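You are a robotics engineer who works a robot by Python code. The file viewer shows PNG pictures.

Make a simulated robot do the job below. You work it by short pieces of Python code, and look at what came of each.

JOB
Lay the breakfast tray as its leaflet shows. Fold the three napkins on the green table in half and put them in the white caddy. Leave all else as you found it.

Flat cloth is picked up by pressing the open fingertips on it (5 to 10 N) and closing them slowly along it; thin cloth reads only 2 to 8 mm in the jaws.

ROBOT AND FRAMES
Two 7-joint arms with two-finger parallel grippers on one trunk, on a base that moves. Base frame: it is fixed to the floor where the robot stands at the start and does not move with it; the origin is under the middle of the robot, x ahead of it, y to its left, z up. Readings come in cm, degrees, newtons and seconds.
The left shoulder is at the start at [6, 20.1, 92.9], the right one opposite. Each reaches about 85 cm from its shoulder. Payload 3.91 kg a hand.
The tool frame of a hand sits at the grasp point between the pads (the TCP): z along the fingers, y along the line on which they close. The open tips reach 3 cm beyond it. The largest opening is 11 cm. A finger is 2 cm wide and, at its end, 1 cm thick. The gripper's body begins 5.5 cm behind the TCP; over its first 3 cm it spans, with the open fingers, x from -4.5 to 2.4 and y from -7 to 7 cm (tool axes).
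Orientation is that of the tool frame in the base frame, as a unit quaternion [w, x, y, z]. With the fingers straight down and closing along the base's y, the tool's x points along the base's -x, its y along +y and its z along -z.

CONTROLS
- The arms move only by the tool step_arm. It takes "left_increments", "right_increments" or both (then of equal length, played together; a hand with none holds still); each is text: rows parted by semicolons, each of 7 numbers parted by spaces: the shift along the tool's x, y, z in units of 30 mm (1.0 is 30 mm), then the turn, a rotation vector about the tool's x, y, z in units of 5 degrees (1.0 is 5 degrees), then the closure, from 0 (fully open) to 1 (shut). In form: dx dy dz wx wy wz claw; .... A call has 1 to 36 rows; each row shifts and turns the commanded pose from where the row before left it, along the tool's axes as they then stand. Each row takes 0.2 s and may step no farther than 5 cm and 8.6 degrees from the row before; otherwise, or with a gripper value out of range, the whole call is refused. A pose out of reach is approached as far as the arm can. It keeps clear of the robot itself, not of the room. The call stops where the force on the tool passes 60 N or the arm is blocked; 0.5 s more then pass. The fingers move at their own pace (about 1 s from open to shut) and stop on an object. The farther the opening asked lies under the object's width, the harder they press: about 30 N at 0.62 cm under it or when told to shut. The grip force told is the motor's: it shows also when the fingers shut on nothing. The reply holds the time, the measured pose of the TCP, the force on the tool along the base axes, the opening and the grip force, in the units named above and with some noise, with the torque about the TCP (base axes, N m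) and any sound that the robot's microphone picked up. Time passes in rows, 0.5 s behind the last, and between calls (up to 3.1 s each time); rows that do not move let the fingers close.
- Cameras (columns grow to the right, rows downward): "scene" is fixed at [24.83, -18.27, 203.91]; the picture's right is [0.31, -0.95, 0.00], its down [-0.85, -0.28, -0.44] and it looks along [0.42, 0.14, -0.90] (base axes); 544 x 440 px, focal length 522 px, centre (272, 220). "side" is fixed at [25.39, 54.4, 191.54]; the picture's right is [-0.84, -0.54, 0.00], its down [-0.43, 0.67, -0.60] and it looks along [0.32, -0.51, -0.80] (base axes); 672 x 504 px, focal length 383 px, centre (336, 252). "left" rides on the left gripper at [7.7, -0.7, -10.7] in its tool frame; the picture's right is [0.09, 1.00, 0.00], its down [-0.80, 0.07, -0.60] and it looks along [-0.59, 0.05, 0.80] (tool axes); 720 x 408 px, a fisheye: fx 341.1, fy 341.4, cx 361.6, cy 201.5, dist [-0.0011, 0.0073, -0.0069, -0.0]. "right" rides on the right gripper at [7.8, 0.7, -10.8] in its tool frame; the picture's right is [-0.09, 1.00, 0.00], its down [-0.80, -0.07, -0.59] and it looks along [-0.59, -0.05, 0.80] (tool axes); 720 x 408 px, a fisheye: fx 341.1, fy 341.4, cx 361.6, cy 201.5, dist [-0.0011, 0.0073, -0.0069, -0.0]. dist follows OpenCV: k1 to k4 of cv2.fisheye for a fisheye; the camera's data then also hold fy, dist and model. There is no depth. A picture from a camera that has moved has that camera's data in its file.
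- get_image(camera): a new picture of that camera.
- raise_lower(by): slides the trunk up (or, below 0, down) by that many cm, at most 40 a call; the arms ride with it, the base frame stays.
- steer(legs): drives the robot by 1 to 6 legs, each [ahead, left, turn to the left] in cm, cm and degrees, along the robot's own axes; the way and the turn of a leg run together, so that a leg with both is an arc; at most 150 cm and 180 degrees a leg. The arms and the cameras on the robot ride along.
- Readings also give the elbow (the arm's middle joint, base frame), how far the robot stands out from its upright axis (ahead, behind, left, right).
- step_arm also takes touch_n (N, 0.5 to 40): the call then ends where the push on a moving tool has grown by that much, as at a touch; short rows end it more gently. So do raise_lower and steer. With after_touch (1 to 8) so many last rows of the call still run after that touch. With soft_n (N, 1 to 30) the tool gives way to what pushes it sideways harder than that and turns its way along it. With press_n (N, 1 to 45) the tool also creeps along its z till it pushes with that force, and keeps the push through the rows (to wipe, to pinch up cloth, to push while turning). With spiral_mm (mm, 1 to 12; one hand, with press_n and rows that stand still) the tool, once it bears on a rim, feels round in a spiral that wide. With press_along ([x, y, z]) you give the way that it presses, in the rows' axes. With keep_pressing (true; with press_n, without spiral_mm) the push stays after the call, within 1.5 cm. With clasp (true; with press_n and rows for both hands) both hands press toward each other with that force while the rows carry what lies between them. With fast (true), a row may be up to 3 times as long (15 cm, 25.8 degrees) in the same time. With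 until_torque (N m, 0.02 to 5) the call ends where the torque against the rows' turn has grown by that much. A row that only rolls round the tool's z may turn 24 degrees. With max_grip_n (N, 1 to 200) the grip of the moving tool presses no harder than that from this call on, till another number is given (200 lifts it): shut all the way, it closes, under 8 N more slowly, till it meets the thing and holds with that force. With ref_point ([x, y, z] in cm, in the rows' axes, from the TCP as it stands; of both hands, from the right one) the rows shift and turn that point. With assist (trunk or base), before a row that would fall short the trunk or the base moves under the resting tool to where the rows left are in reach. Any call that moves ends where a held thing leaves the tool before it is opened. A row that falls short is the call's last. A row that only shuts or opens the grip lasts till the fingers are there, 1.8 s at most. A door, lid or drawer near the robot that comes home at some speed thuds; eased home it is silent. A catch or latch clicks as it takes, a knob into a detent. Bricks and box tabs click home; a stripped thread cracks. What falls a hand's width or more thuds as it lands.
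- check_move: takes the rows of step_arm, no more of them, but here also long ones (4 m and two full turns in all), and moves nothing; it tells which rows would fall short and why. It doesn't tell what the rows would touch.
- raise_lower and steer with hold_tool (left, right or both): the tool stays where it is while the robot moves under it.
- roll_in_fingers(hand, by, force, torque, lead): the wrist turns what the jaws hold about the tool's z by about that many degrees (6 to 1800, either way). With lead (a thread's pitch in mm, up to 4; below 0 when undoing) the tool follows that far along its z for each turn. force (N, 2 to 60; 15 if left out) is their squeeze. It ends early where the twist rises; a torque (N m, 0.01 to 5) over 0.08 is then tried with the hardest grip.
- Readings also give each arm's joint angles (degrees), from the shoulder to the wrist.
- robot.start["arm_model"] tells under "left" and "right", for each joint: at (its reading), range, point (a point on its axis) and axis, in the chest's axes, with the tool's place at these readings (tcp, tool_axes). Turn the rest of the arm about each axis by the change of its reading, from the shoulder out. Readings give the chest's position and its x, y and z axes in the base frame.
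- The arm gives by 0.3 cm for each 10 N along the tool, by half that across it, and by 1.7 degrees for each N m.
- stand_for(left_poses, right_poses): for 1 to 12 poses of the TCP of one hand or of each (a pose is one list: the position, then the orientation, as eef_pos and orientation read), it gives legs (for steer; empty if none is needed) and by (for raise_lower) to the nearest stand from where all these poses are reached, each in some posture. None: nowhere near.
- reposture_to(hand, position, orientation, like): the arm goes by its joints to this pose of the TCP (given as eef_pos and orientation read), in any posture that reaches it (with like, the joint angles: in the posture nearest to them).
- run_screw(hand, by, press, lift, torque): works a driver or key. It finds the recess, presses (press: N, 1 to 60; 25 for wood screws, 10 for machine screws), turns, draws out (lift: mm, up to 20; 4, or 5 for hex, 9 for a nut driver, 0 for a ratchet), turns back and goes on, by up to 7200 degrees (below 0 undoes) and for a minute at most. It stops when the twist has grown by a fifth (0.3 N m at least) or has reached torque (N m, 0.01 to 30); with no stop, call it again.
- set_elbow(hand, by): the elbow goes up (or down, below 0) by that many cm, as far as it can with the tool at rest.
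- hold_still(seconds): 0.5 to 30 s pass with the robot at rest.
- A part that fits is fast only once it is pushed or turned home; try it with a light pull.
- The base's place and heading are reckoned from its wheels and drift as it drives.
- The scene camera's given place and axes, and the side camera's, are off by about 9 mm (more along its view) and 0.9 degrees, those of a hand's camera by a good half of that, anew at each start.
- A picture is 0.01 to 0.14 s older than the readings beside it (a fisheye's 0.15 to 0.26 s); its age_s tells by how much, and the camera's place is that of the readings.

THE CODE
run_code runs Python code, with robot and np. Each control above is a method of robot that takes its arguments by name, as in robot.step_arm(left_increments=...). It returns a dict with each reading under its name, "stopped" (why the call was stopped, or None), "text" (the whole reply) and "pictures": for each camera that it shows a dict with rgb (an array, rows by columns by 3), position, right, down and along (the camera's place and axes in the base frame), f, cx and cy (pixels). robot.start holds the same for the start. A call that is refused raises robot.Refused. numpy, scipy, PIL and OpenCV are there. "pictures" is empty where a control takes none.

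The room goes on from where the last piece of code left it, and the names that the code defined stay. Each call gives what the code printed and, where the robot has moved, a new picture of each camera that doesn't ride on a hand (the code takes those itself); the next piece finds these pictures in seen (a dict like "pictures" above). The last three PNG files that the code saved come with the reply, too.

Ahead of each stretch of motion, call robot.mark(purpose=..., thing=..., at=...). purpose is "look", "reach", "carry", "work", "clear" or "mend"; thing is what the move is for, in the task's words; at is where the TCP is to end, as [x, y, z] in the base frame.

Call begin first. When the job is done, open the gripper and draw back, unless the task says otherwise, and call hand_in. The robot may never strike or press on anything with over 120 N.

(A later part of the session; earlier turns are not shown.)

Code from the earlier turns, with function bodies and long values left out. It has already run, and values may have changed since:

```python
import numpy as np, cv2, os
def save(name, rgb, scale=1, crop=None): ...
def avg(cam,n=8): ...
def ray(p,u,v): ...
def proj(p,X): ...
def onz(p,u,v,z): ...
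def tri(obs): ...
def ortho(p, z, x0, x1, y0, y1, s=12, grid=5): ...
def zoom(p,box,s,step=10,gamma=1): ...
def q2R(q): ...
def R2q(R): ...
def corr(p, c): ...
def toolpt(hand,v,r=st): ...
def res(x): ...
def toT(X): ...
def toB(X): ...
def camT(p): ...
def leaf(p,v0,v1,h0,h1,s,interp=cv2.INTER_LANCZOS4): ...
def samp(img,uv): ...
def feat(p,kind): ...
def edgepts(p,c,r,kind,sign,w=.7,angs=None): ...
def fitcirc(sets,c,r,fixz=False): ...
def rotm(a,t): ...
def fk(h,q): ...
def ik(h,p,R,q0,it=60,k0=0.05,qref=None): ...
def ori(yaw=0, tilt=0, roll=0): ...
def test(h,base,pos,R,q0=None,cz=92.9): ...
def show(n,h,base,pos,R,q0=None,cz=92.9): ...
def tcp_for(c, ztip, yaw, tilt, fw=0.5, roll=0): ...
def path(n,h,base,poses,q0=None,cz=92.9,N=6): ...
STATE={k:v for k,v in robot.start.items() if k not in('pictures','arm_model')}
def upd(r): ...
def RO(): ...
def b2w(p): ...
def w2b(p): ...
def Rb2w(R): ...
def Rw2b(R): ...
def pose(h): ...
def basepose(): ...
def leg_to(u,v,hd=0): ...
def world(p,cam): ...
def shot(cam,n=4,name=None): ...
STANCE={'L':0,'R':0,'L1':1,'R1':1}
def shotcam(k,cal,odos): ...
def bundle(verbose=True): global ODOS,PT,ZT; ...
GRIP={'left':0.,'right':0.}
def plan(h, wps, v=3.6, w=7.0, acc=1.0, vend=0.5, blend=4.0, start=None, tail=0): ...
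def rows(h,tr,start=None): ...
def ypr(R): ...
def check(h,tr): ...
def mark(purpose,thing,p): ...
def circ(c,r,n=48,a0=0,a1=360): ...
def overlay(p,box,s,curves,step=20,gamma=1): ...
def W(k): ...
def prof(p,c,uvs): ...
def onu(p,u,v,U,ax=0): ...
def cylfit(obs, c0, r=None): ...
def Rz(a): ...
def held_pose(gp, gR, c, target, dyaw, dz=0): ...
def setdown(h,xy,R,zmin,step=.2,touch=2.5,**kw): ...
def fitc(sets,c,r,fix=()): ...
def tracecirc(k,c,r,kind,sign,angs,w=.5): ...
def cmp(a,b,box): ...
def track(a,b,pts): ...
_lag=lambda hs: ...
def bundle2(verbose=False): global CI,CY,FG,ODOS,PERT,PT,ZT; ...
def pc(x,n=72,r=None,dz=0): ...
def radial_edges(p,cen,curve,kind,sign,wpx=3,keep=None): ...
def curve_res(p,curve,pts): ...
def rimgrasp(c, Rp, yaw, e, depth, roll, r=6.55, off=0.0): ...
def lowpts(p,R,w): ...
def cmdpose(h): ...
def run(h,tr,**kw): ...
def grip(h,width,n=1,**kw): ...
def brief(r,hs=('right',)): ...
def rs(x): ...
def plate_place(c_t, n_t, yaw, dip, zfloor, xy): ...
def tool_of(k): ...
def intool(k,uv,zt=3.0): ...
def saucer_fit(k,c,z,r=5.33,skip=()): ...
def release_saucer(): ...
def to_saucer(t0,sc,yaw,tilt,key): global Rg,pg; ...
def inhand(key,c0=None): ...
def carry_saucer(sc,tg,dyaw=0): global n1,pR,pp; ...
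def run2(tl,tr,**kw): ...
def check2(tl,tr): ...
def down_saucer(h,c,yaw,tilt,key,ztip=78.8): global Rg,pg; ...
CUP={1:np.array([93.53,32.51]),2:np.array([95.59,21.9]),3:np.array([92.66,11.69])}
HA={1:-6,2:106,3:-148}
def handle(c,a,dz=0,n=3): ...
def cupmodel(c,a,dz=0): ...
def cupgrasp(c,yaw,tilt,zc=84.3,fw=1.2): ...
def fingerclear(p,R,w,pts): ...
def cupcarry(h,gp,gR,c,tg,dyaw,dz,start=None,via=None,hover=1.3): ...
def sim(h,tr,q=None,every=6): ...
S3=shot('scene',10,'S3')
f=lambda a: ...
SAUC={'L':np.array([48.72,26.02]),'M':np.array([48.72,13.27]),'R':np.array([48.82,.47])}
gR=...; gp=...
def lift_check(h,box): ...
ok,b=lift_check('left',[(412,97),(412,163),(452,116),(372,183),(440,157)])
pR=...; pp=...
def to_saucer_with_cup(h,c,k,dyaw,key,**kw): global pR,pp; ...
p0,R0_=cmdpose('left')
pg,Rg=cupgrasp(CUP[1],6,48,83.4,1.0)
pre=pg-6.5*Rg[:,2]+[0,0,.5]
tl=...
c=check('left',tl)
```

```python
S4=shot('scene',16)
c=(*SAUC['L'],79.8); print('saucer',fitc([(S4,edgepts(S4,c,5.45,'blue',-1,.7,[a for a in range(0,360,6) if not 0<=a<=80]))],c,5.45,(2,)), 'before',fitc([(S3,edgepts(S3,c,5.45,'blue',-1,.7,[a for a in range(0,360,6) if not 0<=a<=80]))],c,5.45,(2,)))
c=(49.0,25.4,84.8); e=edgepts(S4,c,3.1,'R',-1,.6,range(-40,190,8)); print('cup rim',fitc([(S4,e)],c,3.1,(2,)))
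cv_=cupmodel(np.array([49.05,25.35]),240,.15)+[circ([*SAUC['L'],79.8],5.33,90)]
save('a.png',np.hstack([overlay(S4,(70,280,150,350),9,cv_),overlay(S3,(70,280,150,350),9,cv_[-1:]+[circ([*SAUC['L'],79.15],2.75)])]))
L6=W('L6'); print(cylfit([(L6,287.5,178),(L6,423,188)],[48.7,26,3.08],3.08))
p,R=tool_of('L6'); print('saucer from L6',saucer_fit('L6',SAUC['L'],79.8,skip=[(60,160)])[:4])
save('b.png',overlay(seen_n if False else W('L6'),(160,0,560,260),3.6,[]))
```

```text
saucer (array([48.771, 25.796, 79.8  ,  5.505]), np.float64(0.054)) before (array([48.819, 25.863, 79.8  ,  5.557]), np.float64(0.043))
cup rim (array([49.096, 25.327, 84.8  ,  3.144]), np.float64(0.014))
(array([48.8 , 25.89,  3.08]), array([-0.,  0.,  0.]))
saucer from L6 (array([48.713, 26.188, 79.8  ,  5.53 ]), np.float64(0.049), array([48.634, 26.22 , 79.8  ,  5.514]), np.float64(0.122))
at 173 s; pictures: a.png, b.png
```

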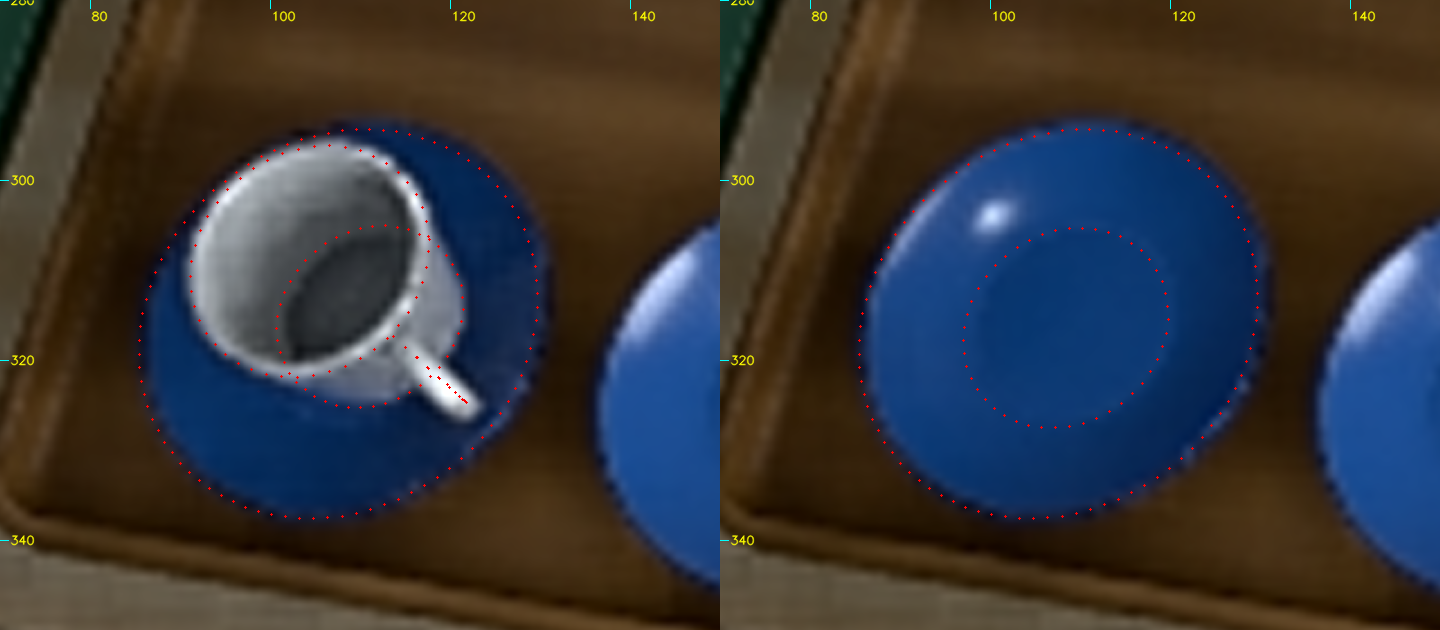

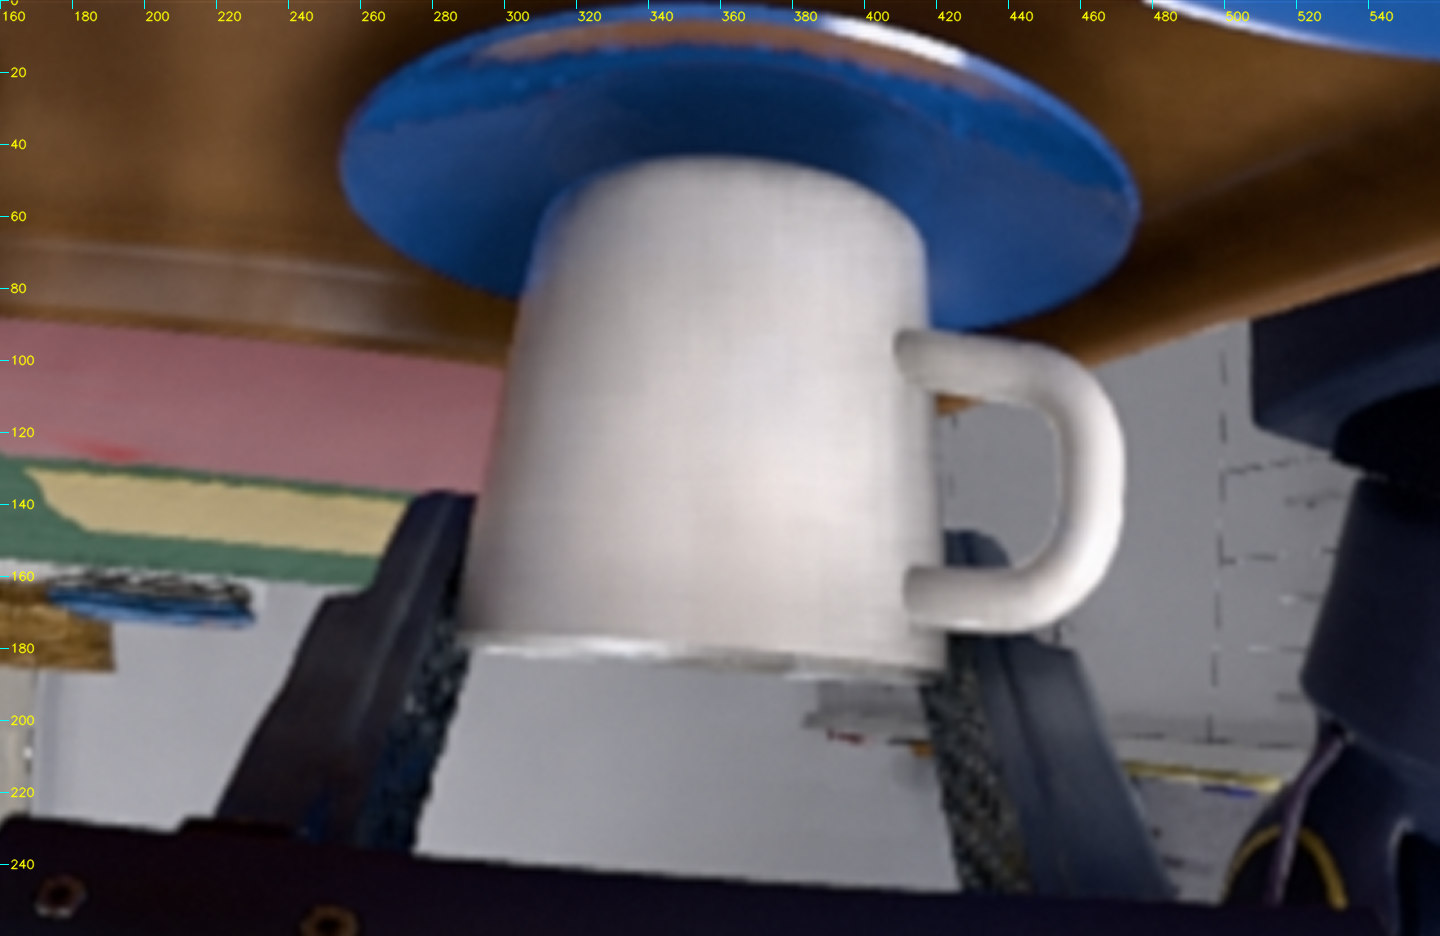

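```python
CUP[1]=np.array([93.18,32.5]); CUP[3]=np.array([92.38,11.69])
pg,Rg=cupgrasp(CUP[1],6,48,83.6,1.1)
r=run('left',plan('left',[(pg-3*Rg[:,2],Rg),(pg,Rg)],v=2,blend=2,vend=.3),touch_n=4)
if not r['stopped']:
    r=grip('left',0,max_grip_n=18); gp,gR=pose('left')
    n0=shot('left',3)
    save('b.png',overlay(n0,(200,40,560,280),4,cupmodel(CUP[1],HA[1])))
    if 5.6<r['left_grip_width']<6.3: to_saucer_with_cup('left',CUP[1],'R',-118,'L8')
```

```text
left t 175.9 pos [92.05 32.38 84.63] yaw/tilt 6.0 47.8 F [-0.4, 0.0, -0.1] M [-0.03, -0.01, -0.05] w 7.82 gf 0.0 q [-16, 65, -24, 49, -20, 24, 27]
left t 177.0 pos [92.1  32.35 84.65] yaw/tilt 6.1 48.2 F [-0.4, -0.2, 0.5] M [-0.05, 0.04, -0.04] w 6.1 gf 16.9 q [-16, 65, -24, 49, -20, 24, 28]
  >> ['left_mean force: [-0.26, -0.11, 0.36]']
33 rows: every row is in reach
left t 183.7 pos [49.2   1.47 85.98] yaw/tilt -111.8 48.1 F [0.3, -1.3, -1.0] M [0.05, 0.1, -0.04] w 6.1 gf 16.8 q [3, 57, 51, 98, -17, 40, -64]
  >> ['left_mean force: [0.14, -1.11, -1.38]']
[49.19878037  1.49262978 84.75      ]
[48.82596666  0.45180174 80.32889947]
at 184 s; pictures: scene, side, b.png, a.png
```

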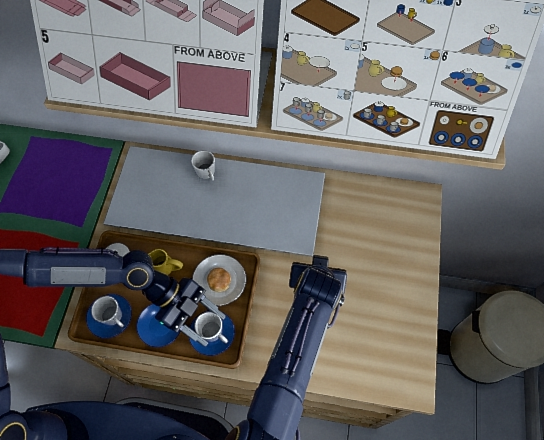

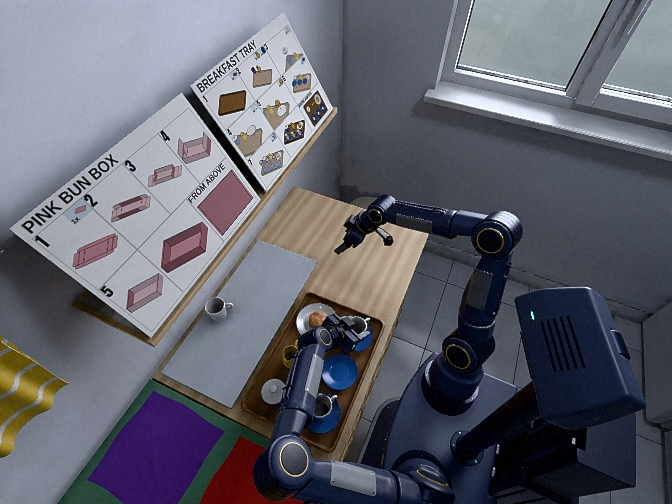

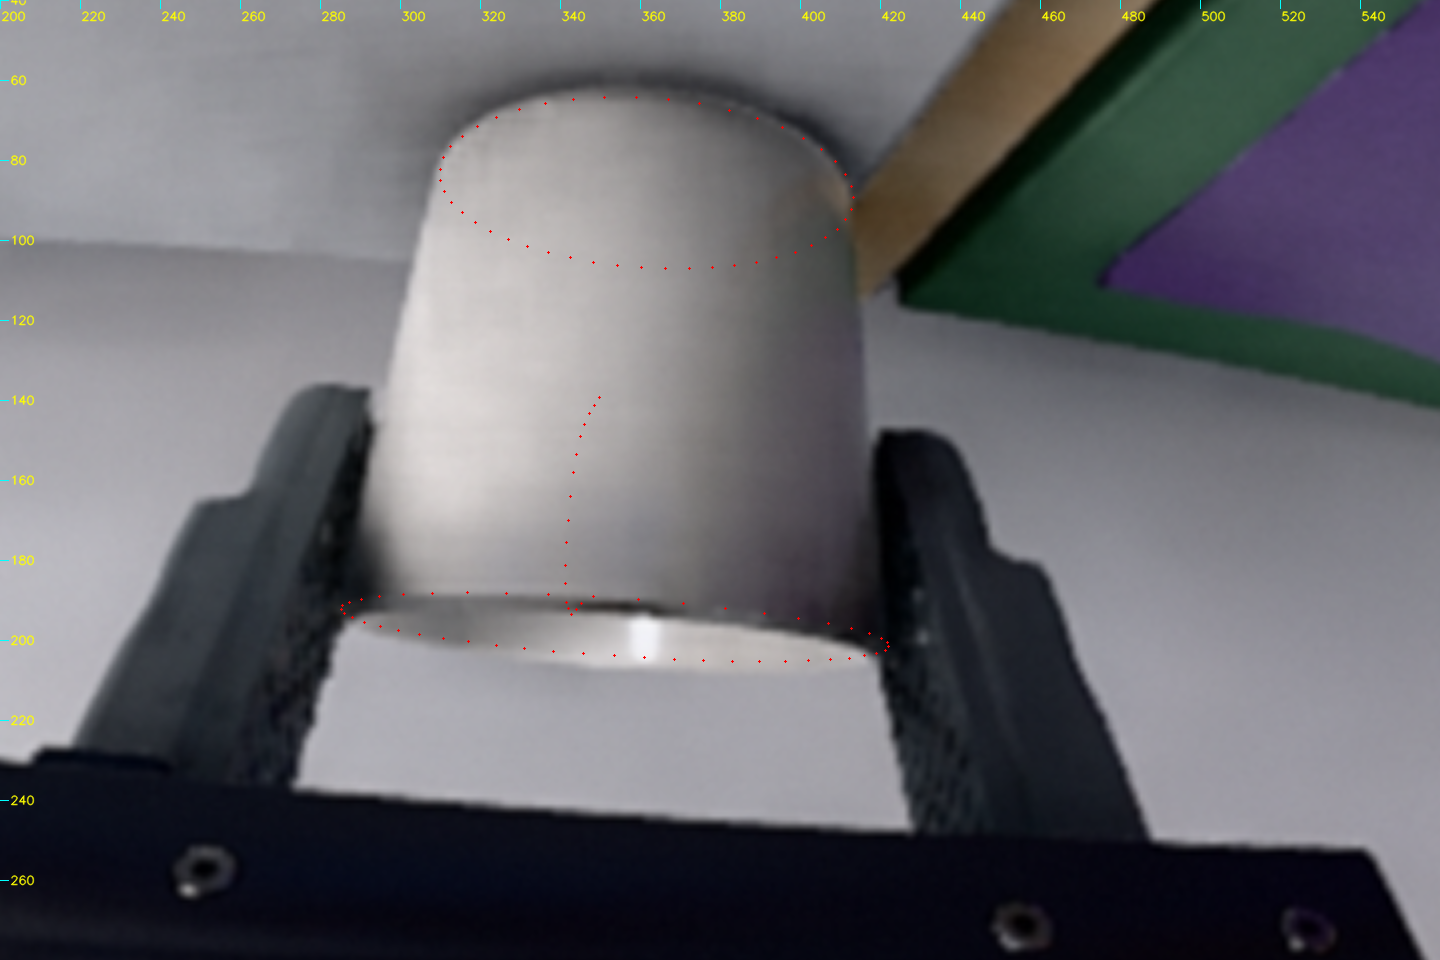

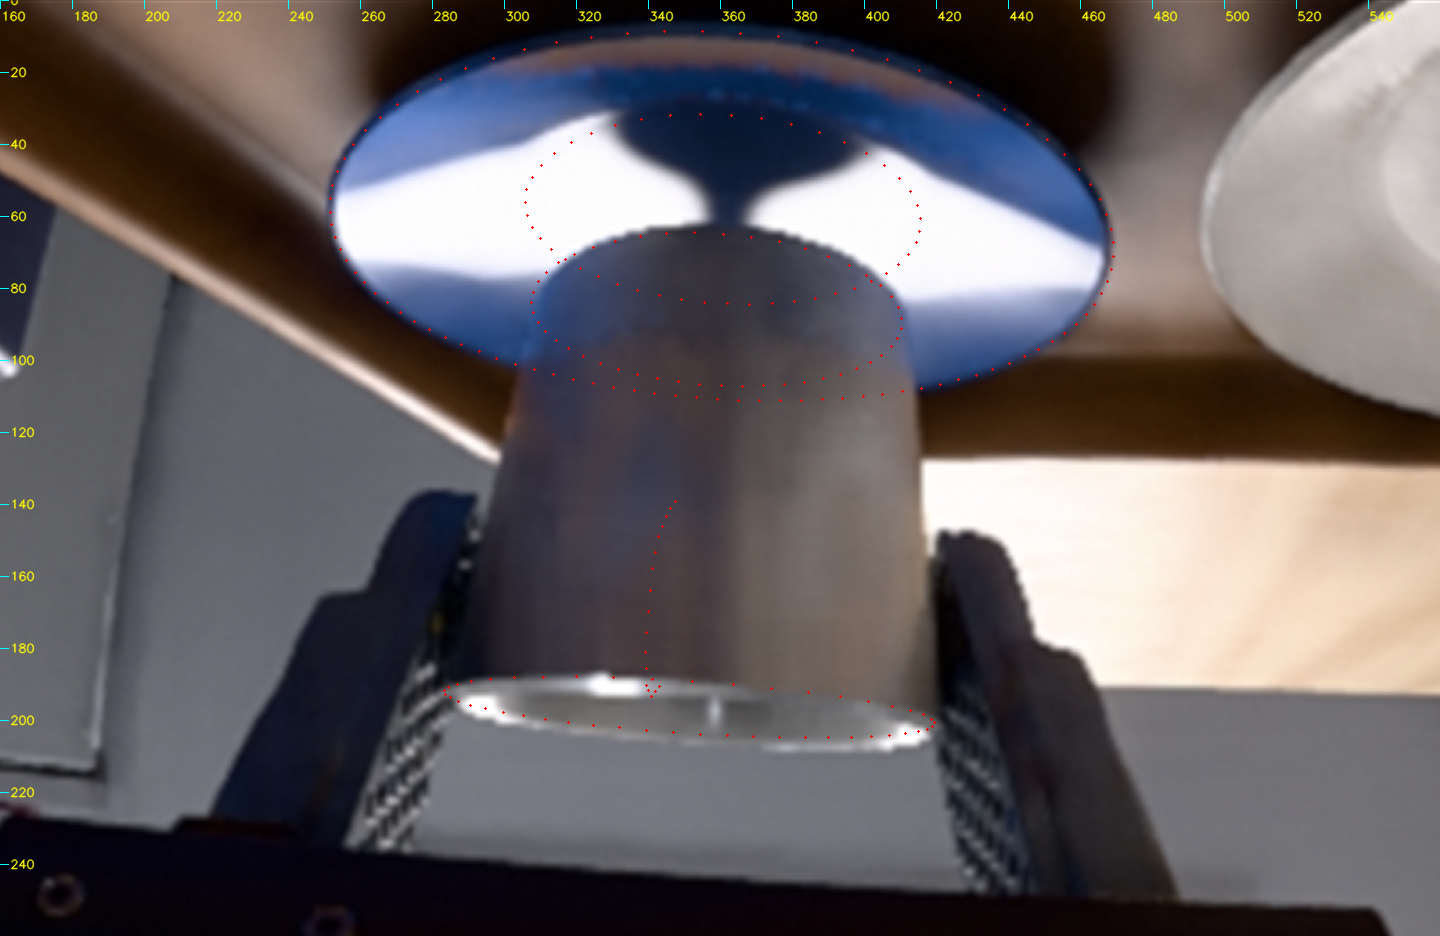

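```python
def scene_offset(k,zr):
    S5=shot('scene',12); D5=shot('side',12)
    c=(*SAUC[k],79.8); s=fitc([(S3,edgepts(S3,c,5.5,'blue',-1,.7))],c,5.5,(2,))[0]
    c=(*SAUC[k],zr); e=edgepts(S5,c,3.1,'R',-1,.6,range(0,360,8)); x=fitc([(S5,e)],c,3.1,(2,)); print('saucer',s,'cup',x,'offset',(x[0]-s)[:2].round(2))
    cv_=cupmodel(x[0][:2],240,zr-84.65)+[circ([*s[:2],79.8],5.4,90)]; u,v=proj(S5,c).astype(int); u2,v2=proj(D5,c).astype(int)
    save('a.png',np.hstack([overlay(S5,(u-35,v-30,u+35,v+35),10,cv_),overlay(D5,(u2-35,v2-30,u2+35,v2+35),10,cv_)]))
    return (x[0]-s)[:2]
off=scene_offset('R',84.75+1.33)
```

```text
saucer [48.901  0.432 79.8    5.605] cup (array([48.928,  0.339, 86.08 ,  3.105]), np.float64(0.019)) offset [ 0.03 -0.09]
at 184 s; pictures: a.png
```

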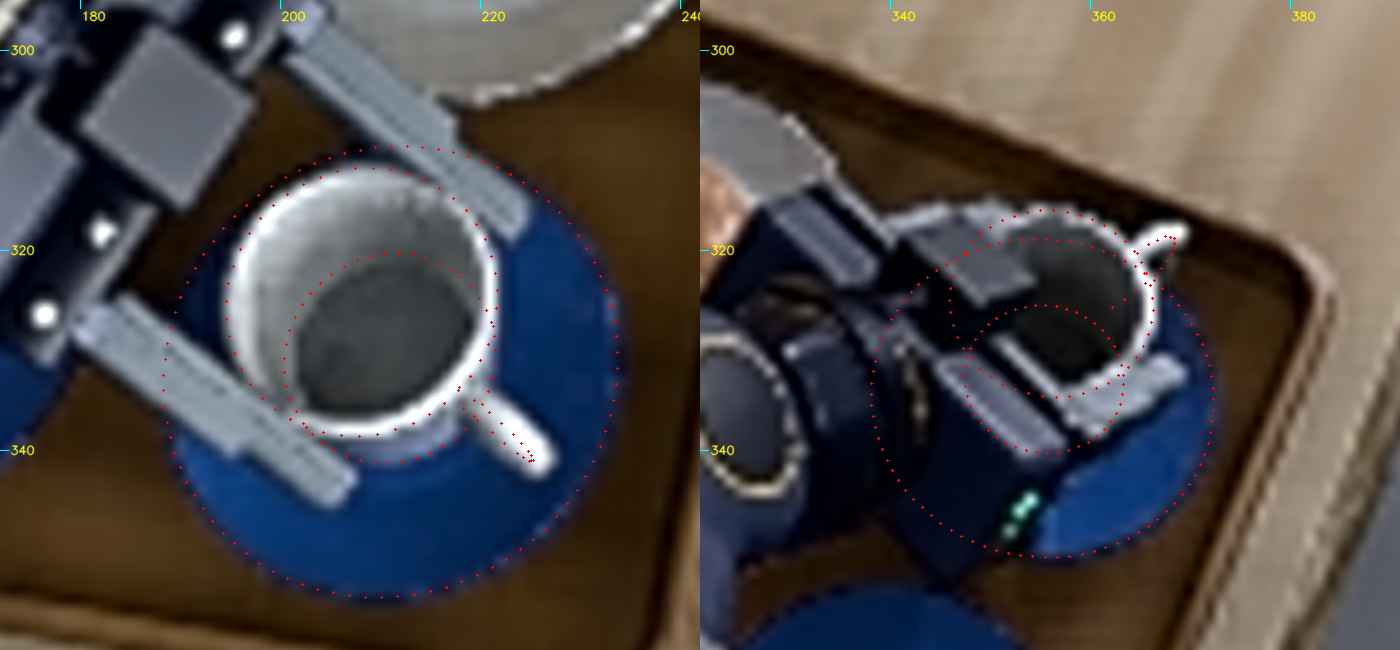

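```python
r=setdown('left',pp,pR,pp[2]-.6,touch=2.2); print(pose('left')[0]-pp)
p0,R0_=cmdpose('left'); mark('clear','white cup',p0-4*R0_[:,2]+[0,0,6])
r=grip('left',7.8)
pg,Rg=cupgrasp(CUP[3],4,45,83.9,1.1); pre=pg-6.5*Rg[:,2]+[0,0,.5]
a,b=held_pose(pg,Rg,CUP[3],SAUC['M'],19,.1)
print('handle',[fingerclear(pg,Rg,w,handle(CUP[3],HA[3],0,8)) for w in(6,7.8)],'neighbours',fingerclear(a,b,7.8,np.vstack(cupmodel(np.array([49.05,25.5]),240,.2))),fingerclear(a,b,7.8,np.vstack(cupmodel(SAUC['R'],240,.2))),'cam',(a+b@[8.3,0,-11.7]).round(1))
tl=plan('left',[(p0-3*R0_[:,2]+[0,0,7.5],R0_),(np.array([52,26,97]),ori(-60,32)),(np.array([53,52,96]),ori(0,0),11)],blend=5)
trr=plan('right',[(np.array([78,3,95]),ori(3,41),7.8),(pre,Rg)],blend=5,tail=2)
trr=[(*cmdpose('right'),GRIP['right'])]*max(0,len(tl)-len(trr)+2)+trr
if check2(tl,trr):
    mark('reach','white cup',pg); r=run2(tl,trr)
    n=shot('right',5,'R26'); STANCE['R26']=1
    save('a.png',overlay(n,(100,0,600,300),3,cupmodel(CUP[3],HA[3])))
    n=shot('left',6,'L9'); STANCE['L9']=1
    save('b.png',zoom(n,(0,0,720,408),2.1,20))
```

```text
left t 186.0 pos [49.24  1.48 84.72] yaw/tilt -111.8 48.1 F [0.3, -0.8, -0.8] M [-0.01, 0.09, -0.02] w 6.1 gf 16.2 q [3, 59, 50, 98, -18, 38, -65]
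  >> ["stopped in row 9 (left hand): the force on the tool changed by as much as was asked; the commanded pose now lies on the row's line, as far along as the tool got"]
[ 0.0435488  -0.00863809 -0.03      ]
left t 186.7 pos [49.2   1.5  84.76] yaw/tilt -111.8 48.1 F [0.2, -1.1, -0.2] M [0.02, 0.09, -0.03] w 7.8 gf 0.2 q [3, 59, 50, 98, -18, 38, -65]
  >> ['left_mean force: [0.15, -0.88, -0.57]']
handle [np.float64(1.25), np.float64(1.92)] neighbours 3.2 3.5 cam [34.8  7.3 87.4]
26 rows: every row is in reach
left t 192.9 pos [53.15 51.99 95.94] yaw/tilt -49.4 0.3 F [0.0, -0.8, -0.3] M [0.09, 0.01, 0.0] w 10.99 gf 0.1 q [42, 9, 36, 94, -26, 78, -1]
right t 192.9 pos [86.84 11.34 90.16] yaw/tilt 4.2 45.0 F [0.5, 0.3, 0.1] M [-0.04, 0.06, -0.01] w 7.8 gf 0.0 q [-19, 57, -2, 56, -42, 33, 34]
  >> ['left_mean force: [0.11, -0.73, 0.02]', 'right_mean force: [0.53, 0.38, 0.22]']
at 193 s; pictures: scene, side, a.png, b.png
```

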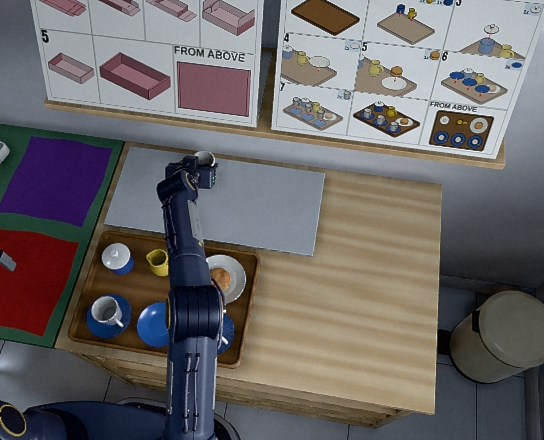

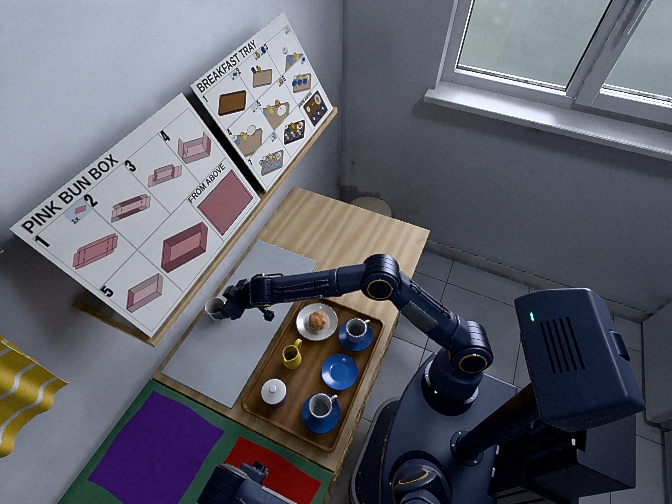

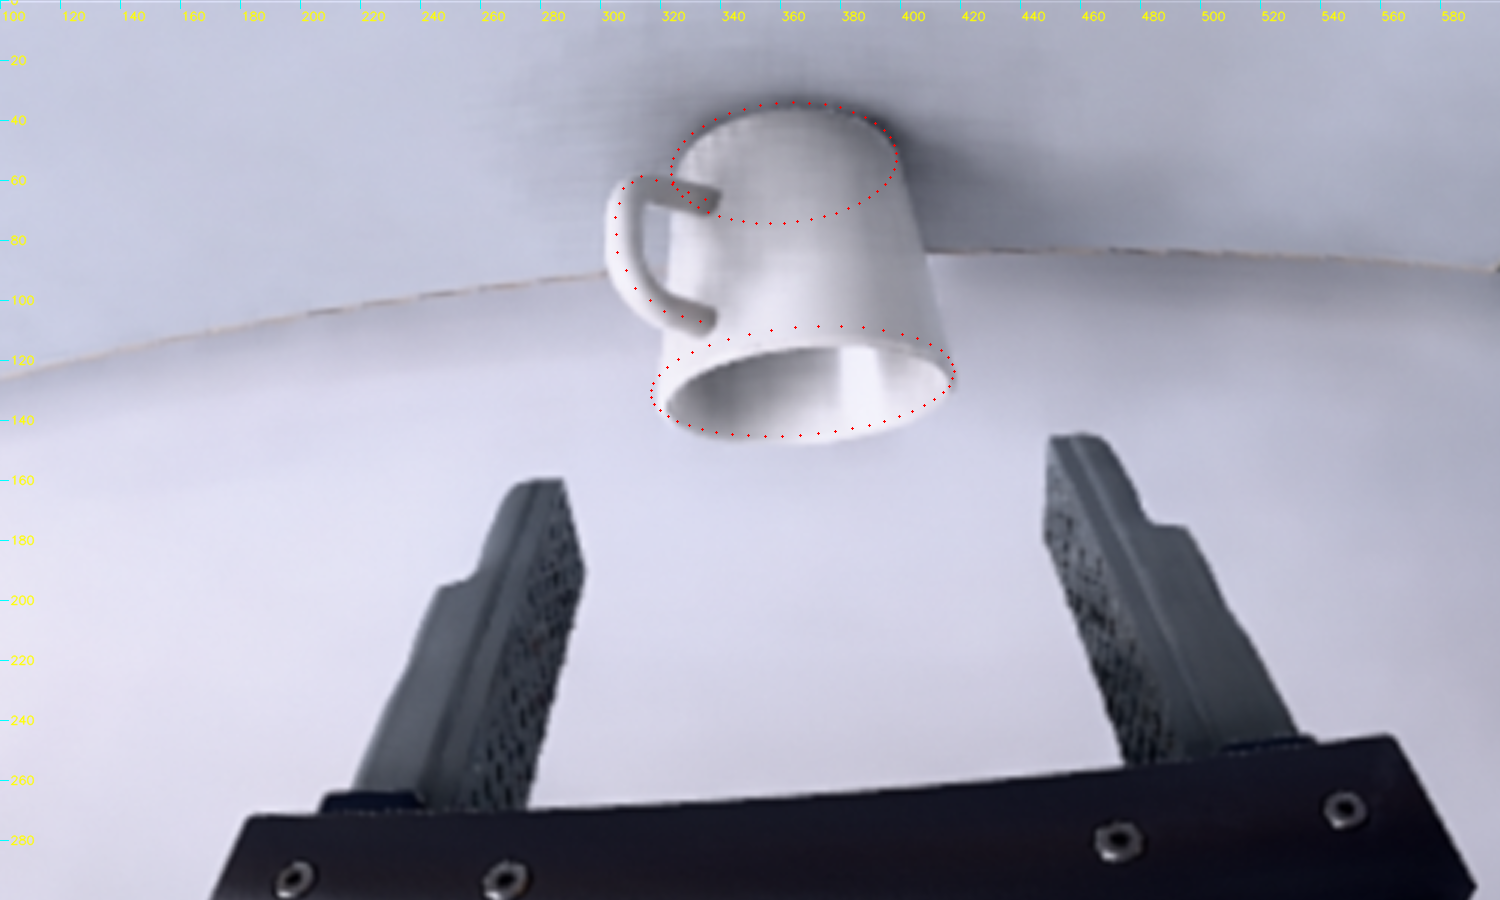

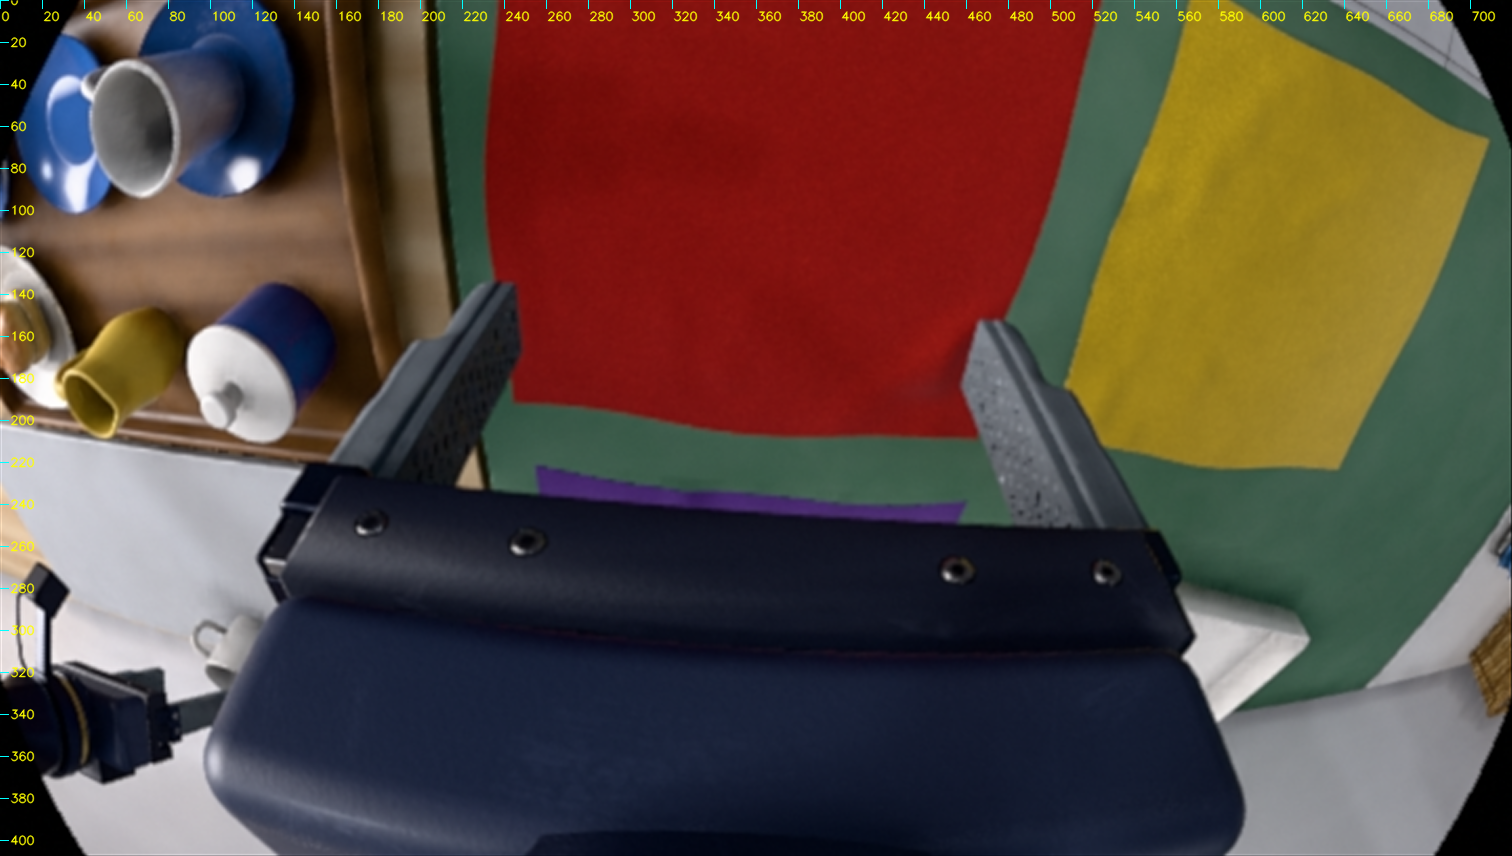

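```python
import inspect
print(CUP,HA,pose('right'),GRIP)
```

```text
{1: array([93.18, 32.5 ]), 2: array([95.55, 21.9 ]), 3: array([92.38, 11.69])} {1: np.float64(-2.0), 2: 100, 3: np.float64(-139.0)} (array([86.83638291, 11.34334374, 90.16      ]), array([[-0.70564226, -0.06784797,  0.70531245],
       [-0.04405342,  0.99768023,  0.05189846],
       [-0.7071975 ,  0.00555032, -0.70699427]])) {'left': 0.0, 'right': 0.2909090909090909}
at 193 s; pictures: none, as the robot has not moved
```

```python
CUP[3]=np.array([92.47,11.72])
pg,Rg=cupgrasp(CUP[3],4,45,83.9,1.1)
mark('reach','white cup',pg)
r=run('right',plan('right',[(pg-3*Rg[:,2],Rg),(pg,Rg)],v=2,blend=2,vend=.3),touch_n=4)
if not r['stopped']:
    r=grip('right',0,max_grip_n=18)
    gp,gR=pose('right'); print(gp,STATE['right_grip_width'])
n=shot('right',2); save('a.png',n['rgb'],1.5)
```

```text
right t 196.0 pos [91.45 11.67 85.  ] yaw/tilt 4.1 44.8 F [-0.1, 0.1, 0.1] M [-0.02, 0.0, 0.0] w 7.8 gf 0.0 q [-15, 70, 0, 39, -40, 35, 28]
right t 197.4 pos [91.49 11.62 85.07] yaw/tilt 4.1 45.4 F [0.1, 0.2, 0.0] M [-0.01, 0.0, 0.0] w 6.12 gf 17.3 q [-15, 70, 0, 40, -40, 34, 28]
  >> ['right_mean force: [0.28, 0.03, 0.18]']
[91.48992564 11.62448437 85.07      ] 6.12
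at 197 s; pictures: scene, side, a.png
```

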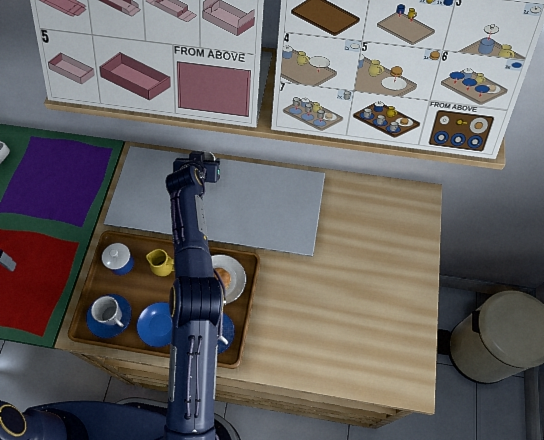

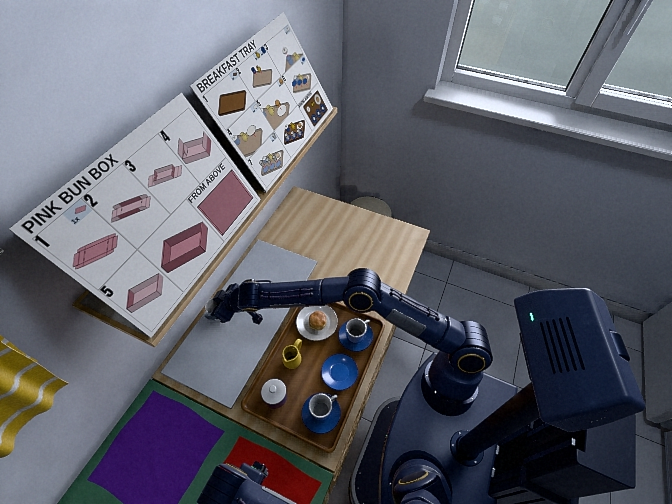

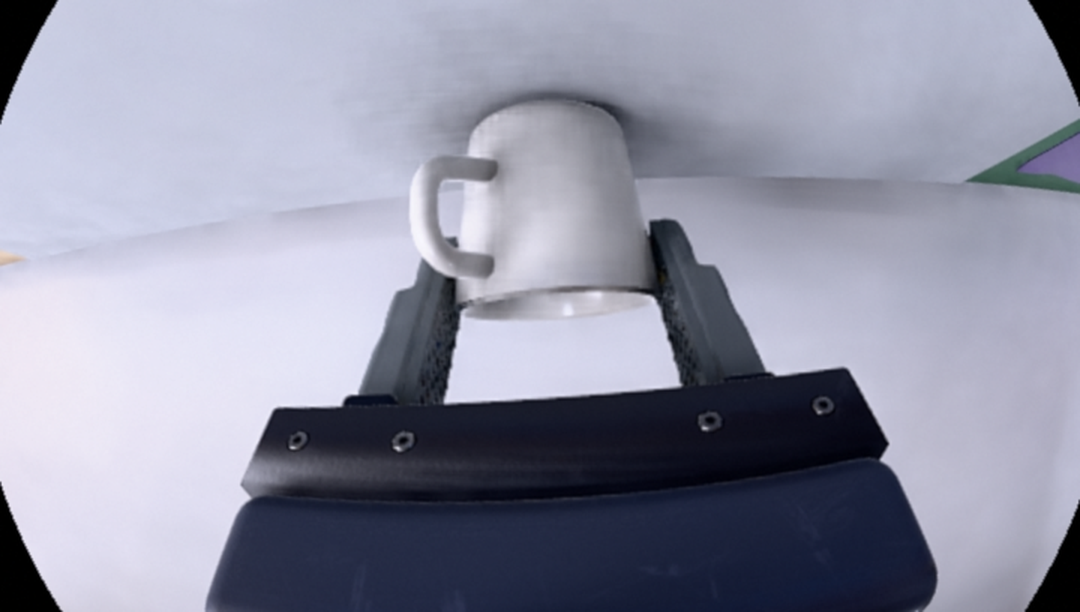

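```python
tr,pp,pR=cupcarry('right',gp,gR,CUP[3],SAUC['M'],19,.1)
print(pp,len(tr)); print(np.array([t[0] for t in tr]).round(1)); print(check('right',tr)['text'][:400])
```

```text
[47.82441834 12.8606072  85.17      ] 28
[[91.4 11.6 85.8]
 [91.2 11.6 87. ]
 [91.  11.6 88.6]
 [90.8 11.6 90.7]
 [90.  11.6 92.8]
 [88.3 11.7 94.1]
 [85.6 11.8 94.5]
 [82.7 11.9 94.6]
 [79.8 12.  94.7]
 [77.  12.1 94.8]
 [74.1 12.1 94.9]
 [71.2 12.2 94.9]
 [68.3 12.3 94.9]
 [65.4 12.4 94.9]
 [62.5 12.5 94.8]
 [59.6 12.5 94.6]
 [56.7 12.6 94.3]
 [53.9 12.7 94. ]
 [51.3 12.8 93.6]
 [49.4 12.8 93. ]
 [48.3 12.8 92. ]
 [47.9 12.9 90.6]
 [47.8 12.9 89.2]
 [47.8 12.9 88. ]
 [47.8 12.9 87.1]
 [47.8 12.9 86.5]
 [47.8 12.9 86.5]
 [47.8 12.9 86.5]]
28 rows: every row is in reach
every row is in reach
at 197 s; pictures: scene, side
```

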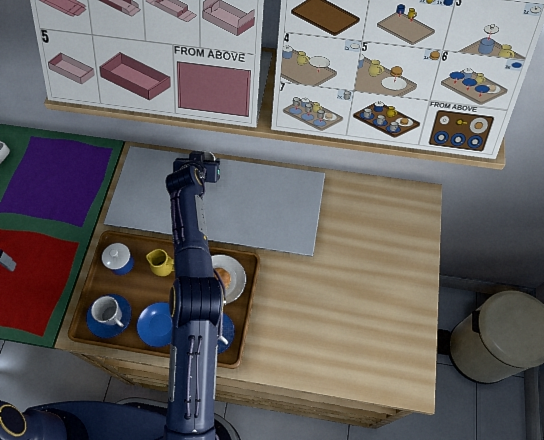

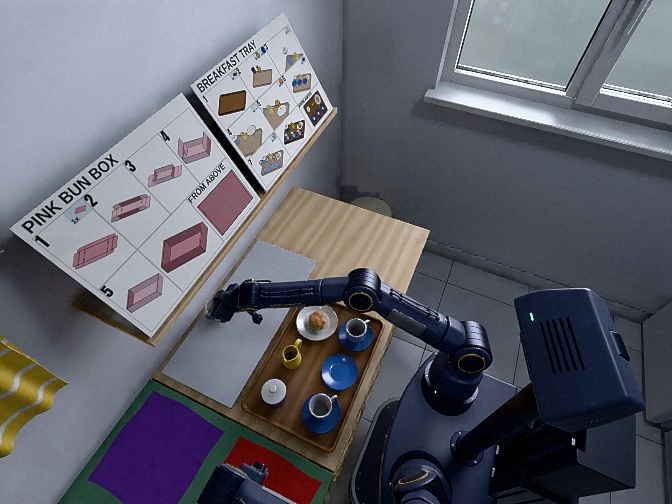

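```python
to_saucer_with_cup('right',CUP[3],'M',19,'R20')
import shutil; shutil.copy('a.png','b.png')
off=scene_offset('M',84.75+1.33)
```

```text
28 rows: every row is in reach
right t 203.0 pos [47.8  12.83 86.5 ] yaw/tilt 23.4 45.5 F [0.2, 0.1, -0.9] M [-0.01, 0.02, 0.01] w 6.12 gf 16.1 q [-48, 15, -11, 142, -121, 22, 123]
  >> ['right_mean force: [0.26, 0.14, -1.03]']
[47.82441834 12.8606072  85.17      ]
[48.69916759 13.27168673 80.43189551]
saucer [48.785 13.256 79.8    5.578] cup (array([48.772, 13.118, 86.08 ,  3.084]), np.float64(0.077)) offset [-0.01 -0.14]
at 203 s; pictures: scene, side, b.png, a.png
```

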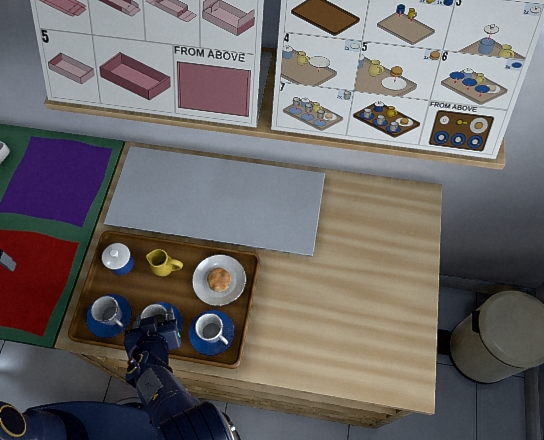

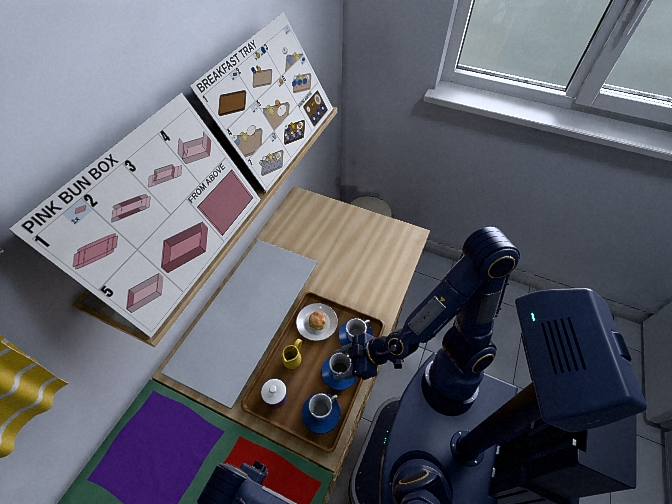

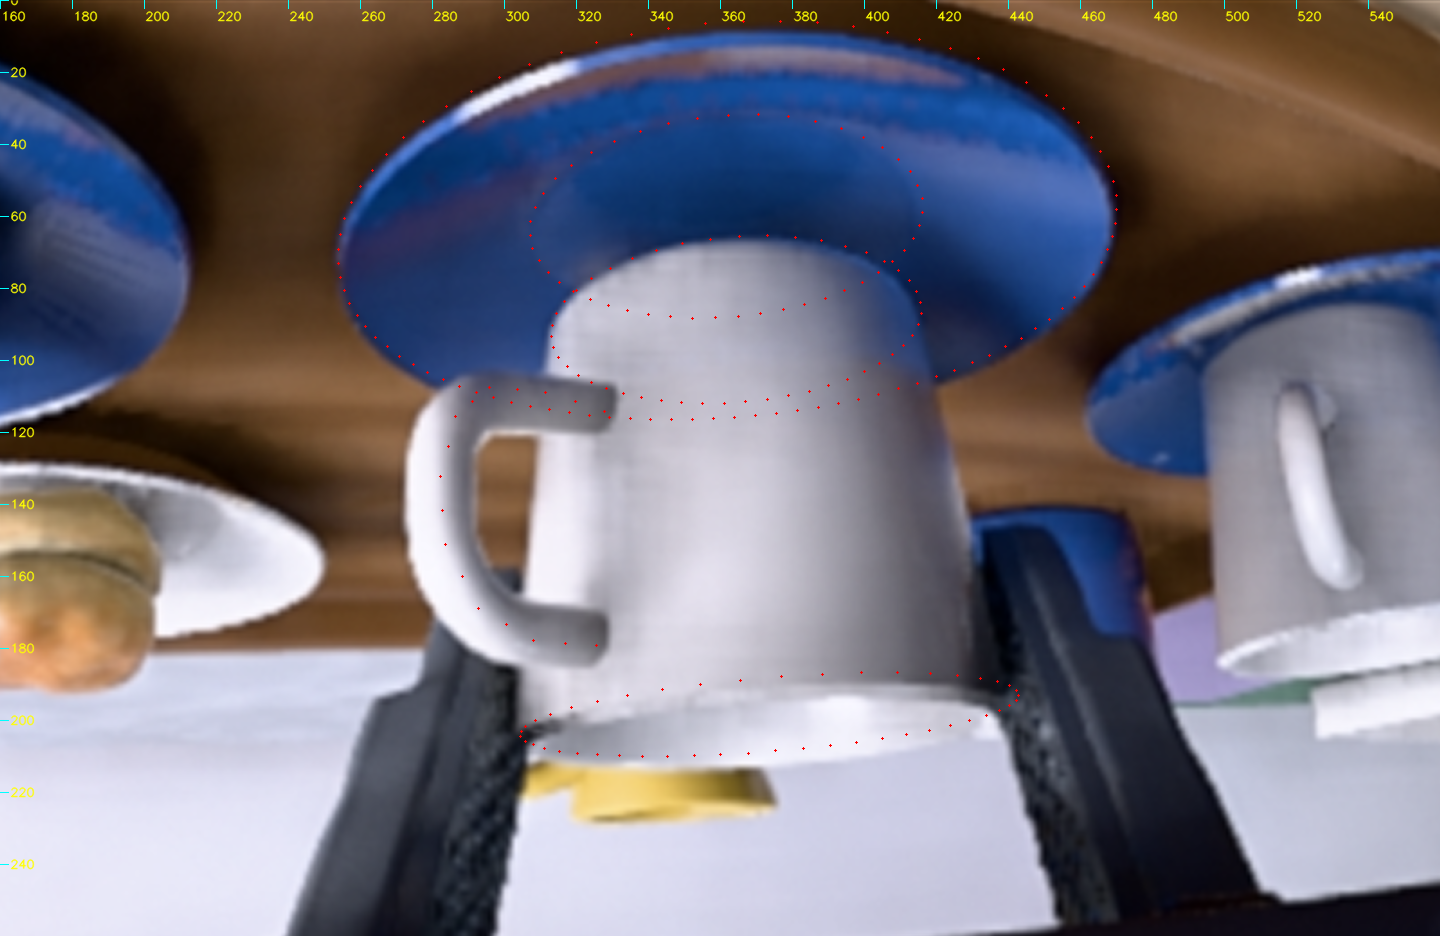

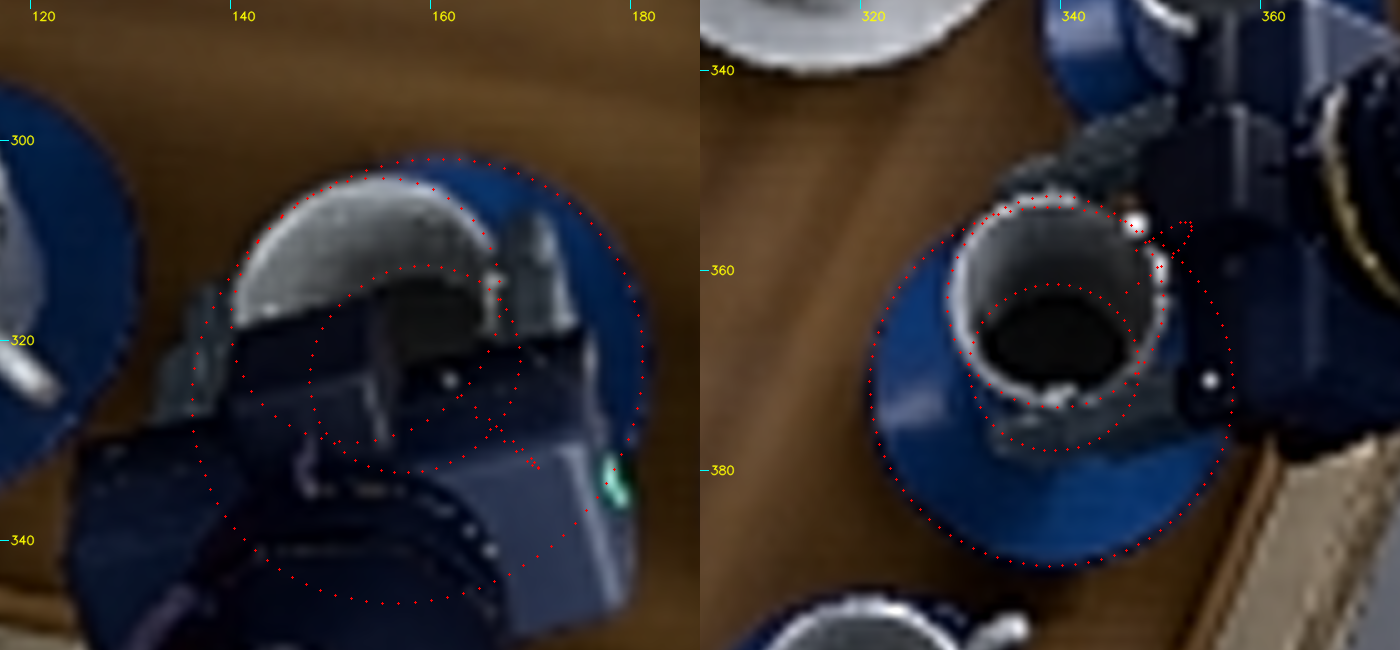

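```python
pp=pp+[0.0,0.08,0]
r=setdown('right',pp,pR,pp[2]-.6,touch=2.2)
print(r['stopped'])
```

```text
right t 205.3 pos [47.82 12.88 85.13] yaw/tilt 22.7 45.3 F [0.1, -0.2, -0.1] M [-0.01, 0.04, 0.01] w 6.12 gf 16.8 q [-44, 18, -9, 143, -128, 24, 130]
  >> ["stopped in row 9 (right hand): the force on the tool changed by as much as was asked; the commanded pose now lies on the row's line, as far along as the tool got"]
stopped in row 9 (right hand): the force on the tool changed by as much as was asked; the commanded pose now lies on the row's line, as far along as the tool got
at 205 s; pictures: scene, side
```

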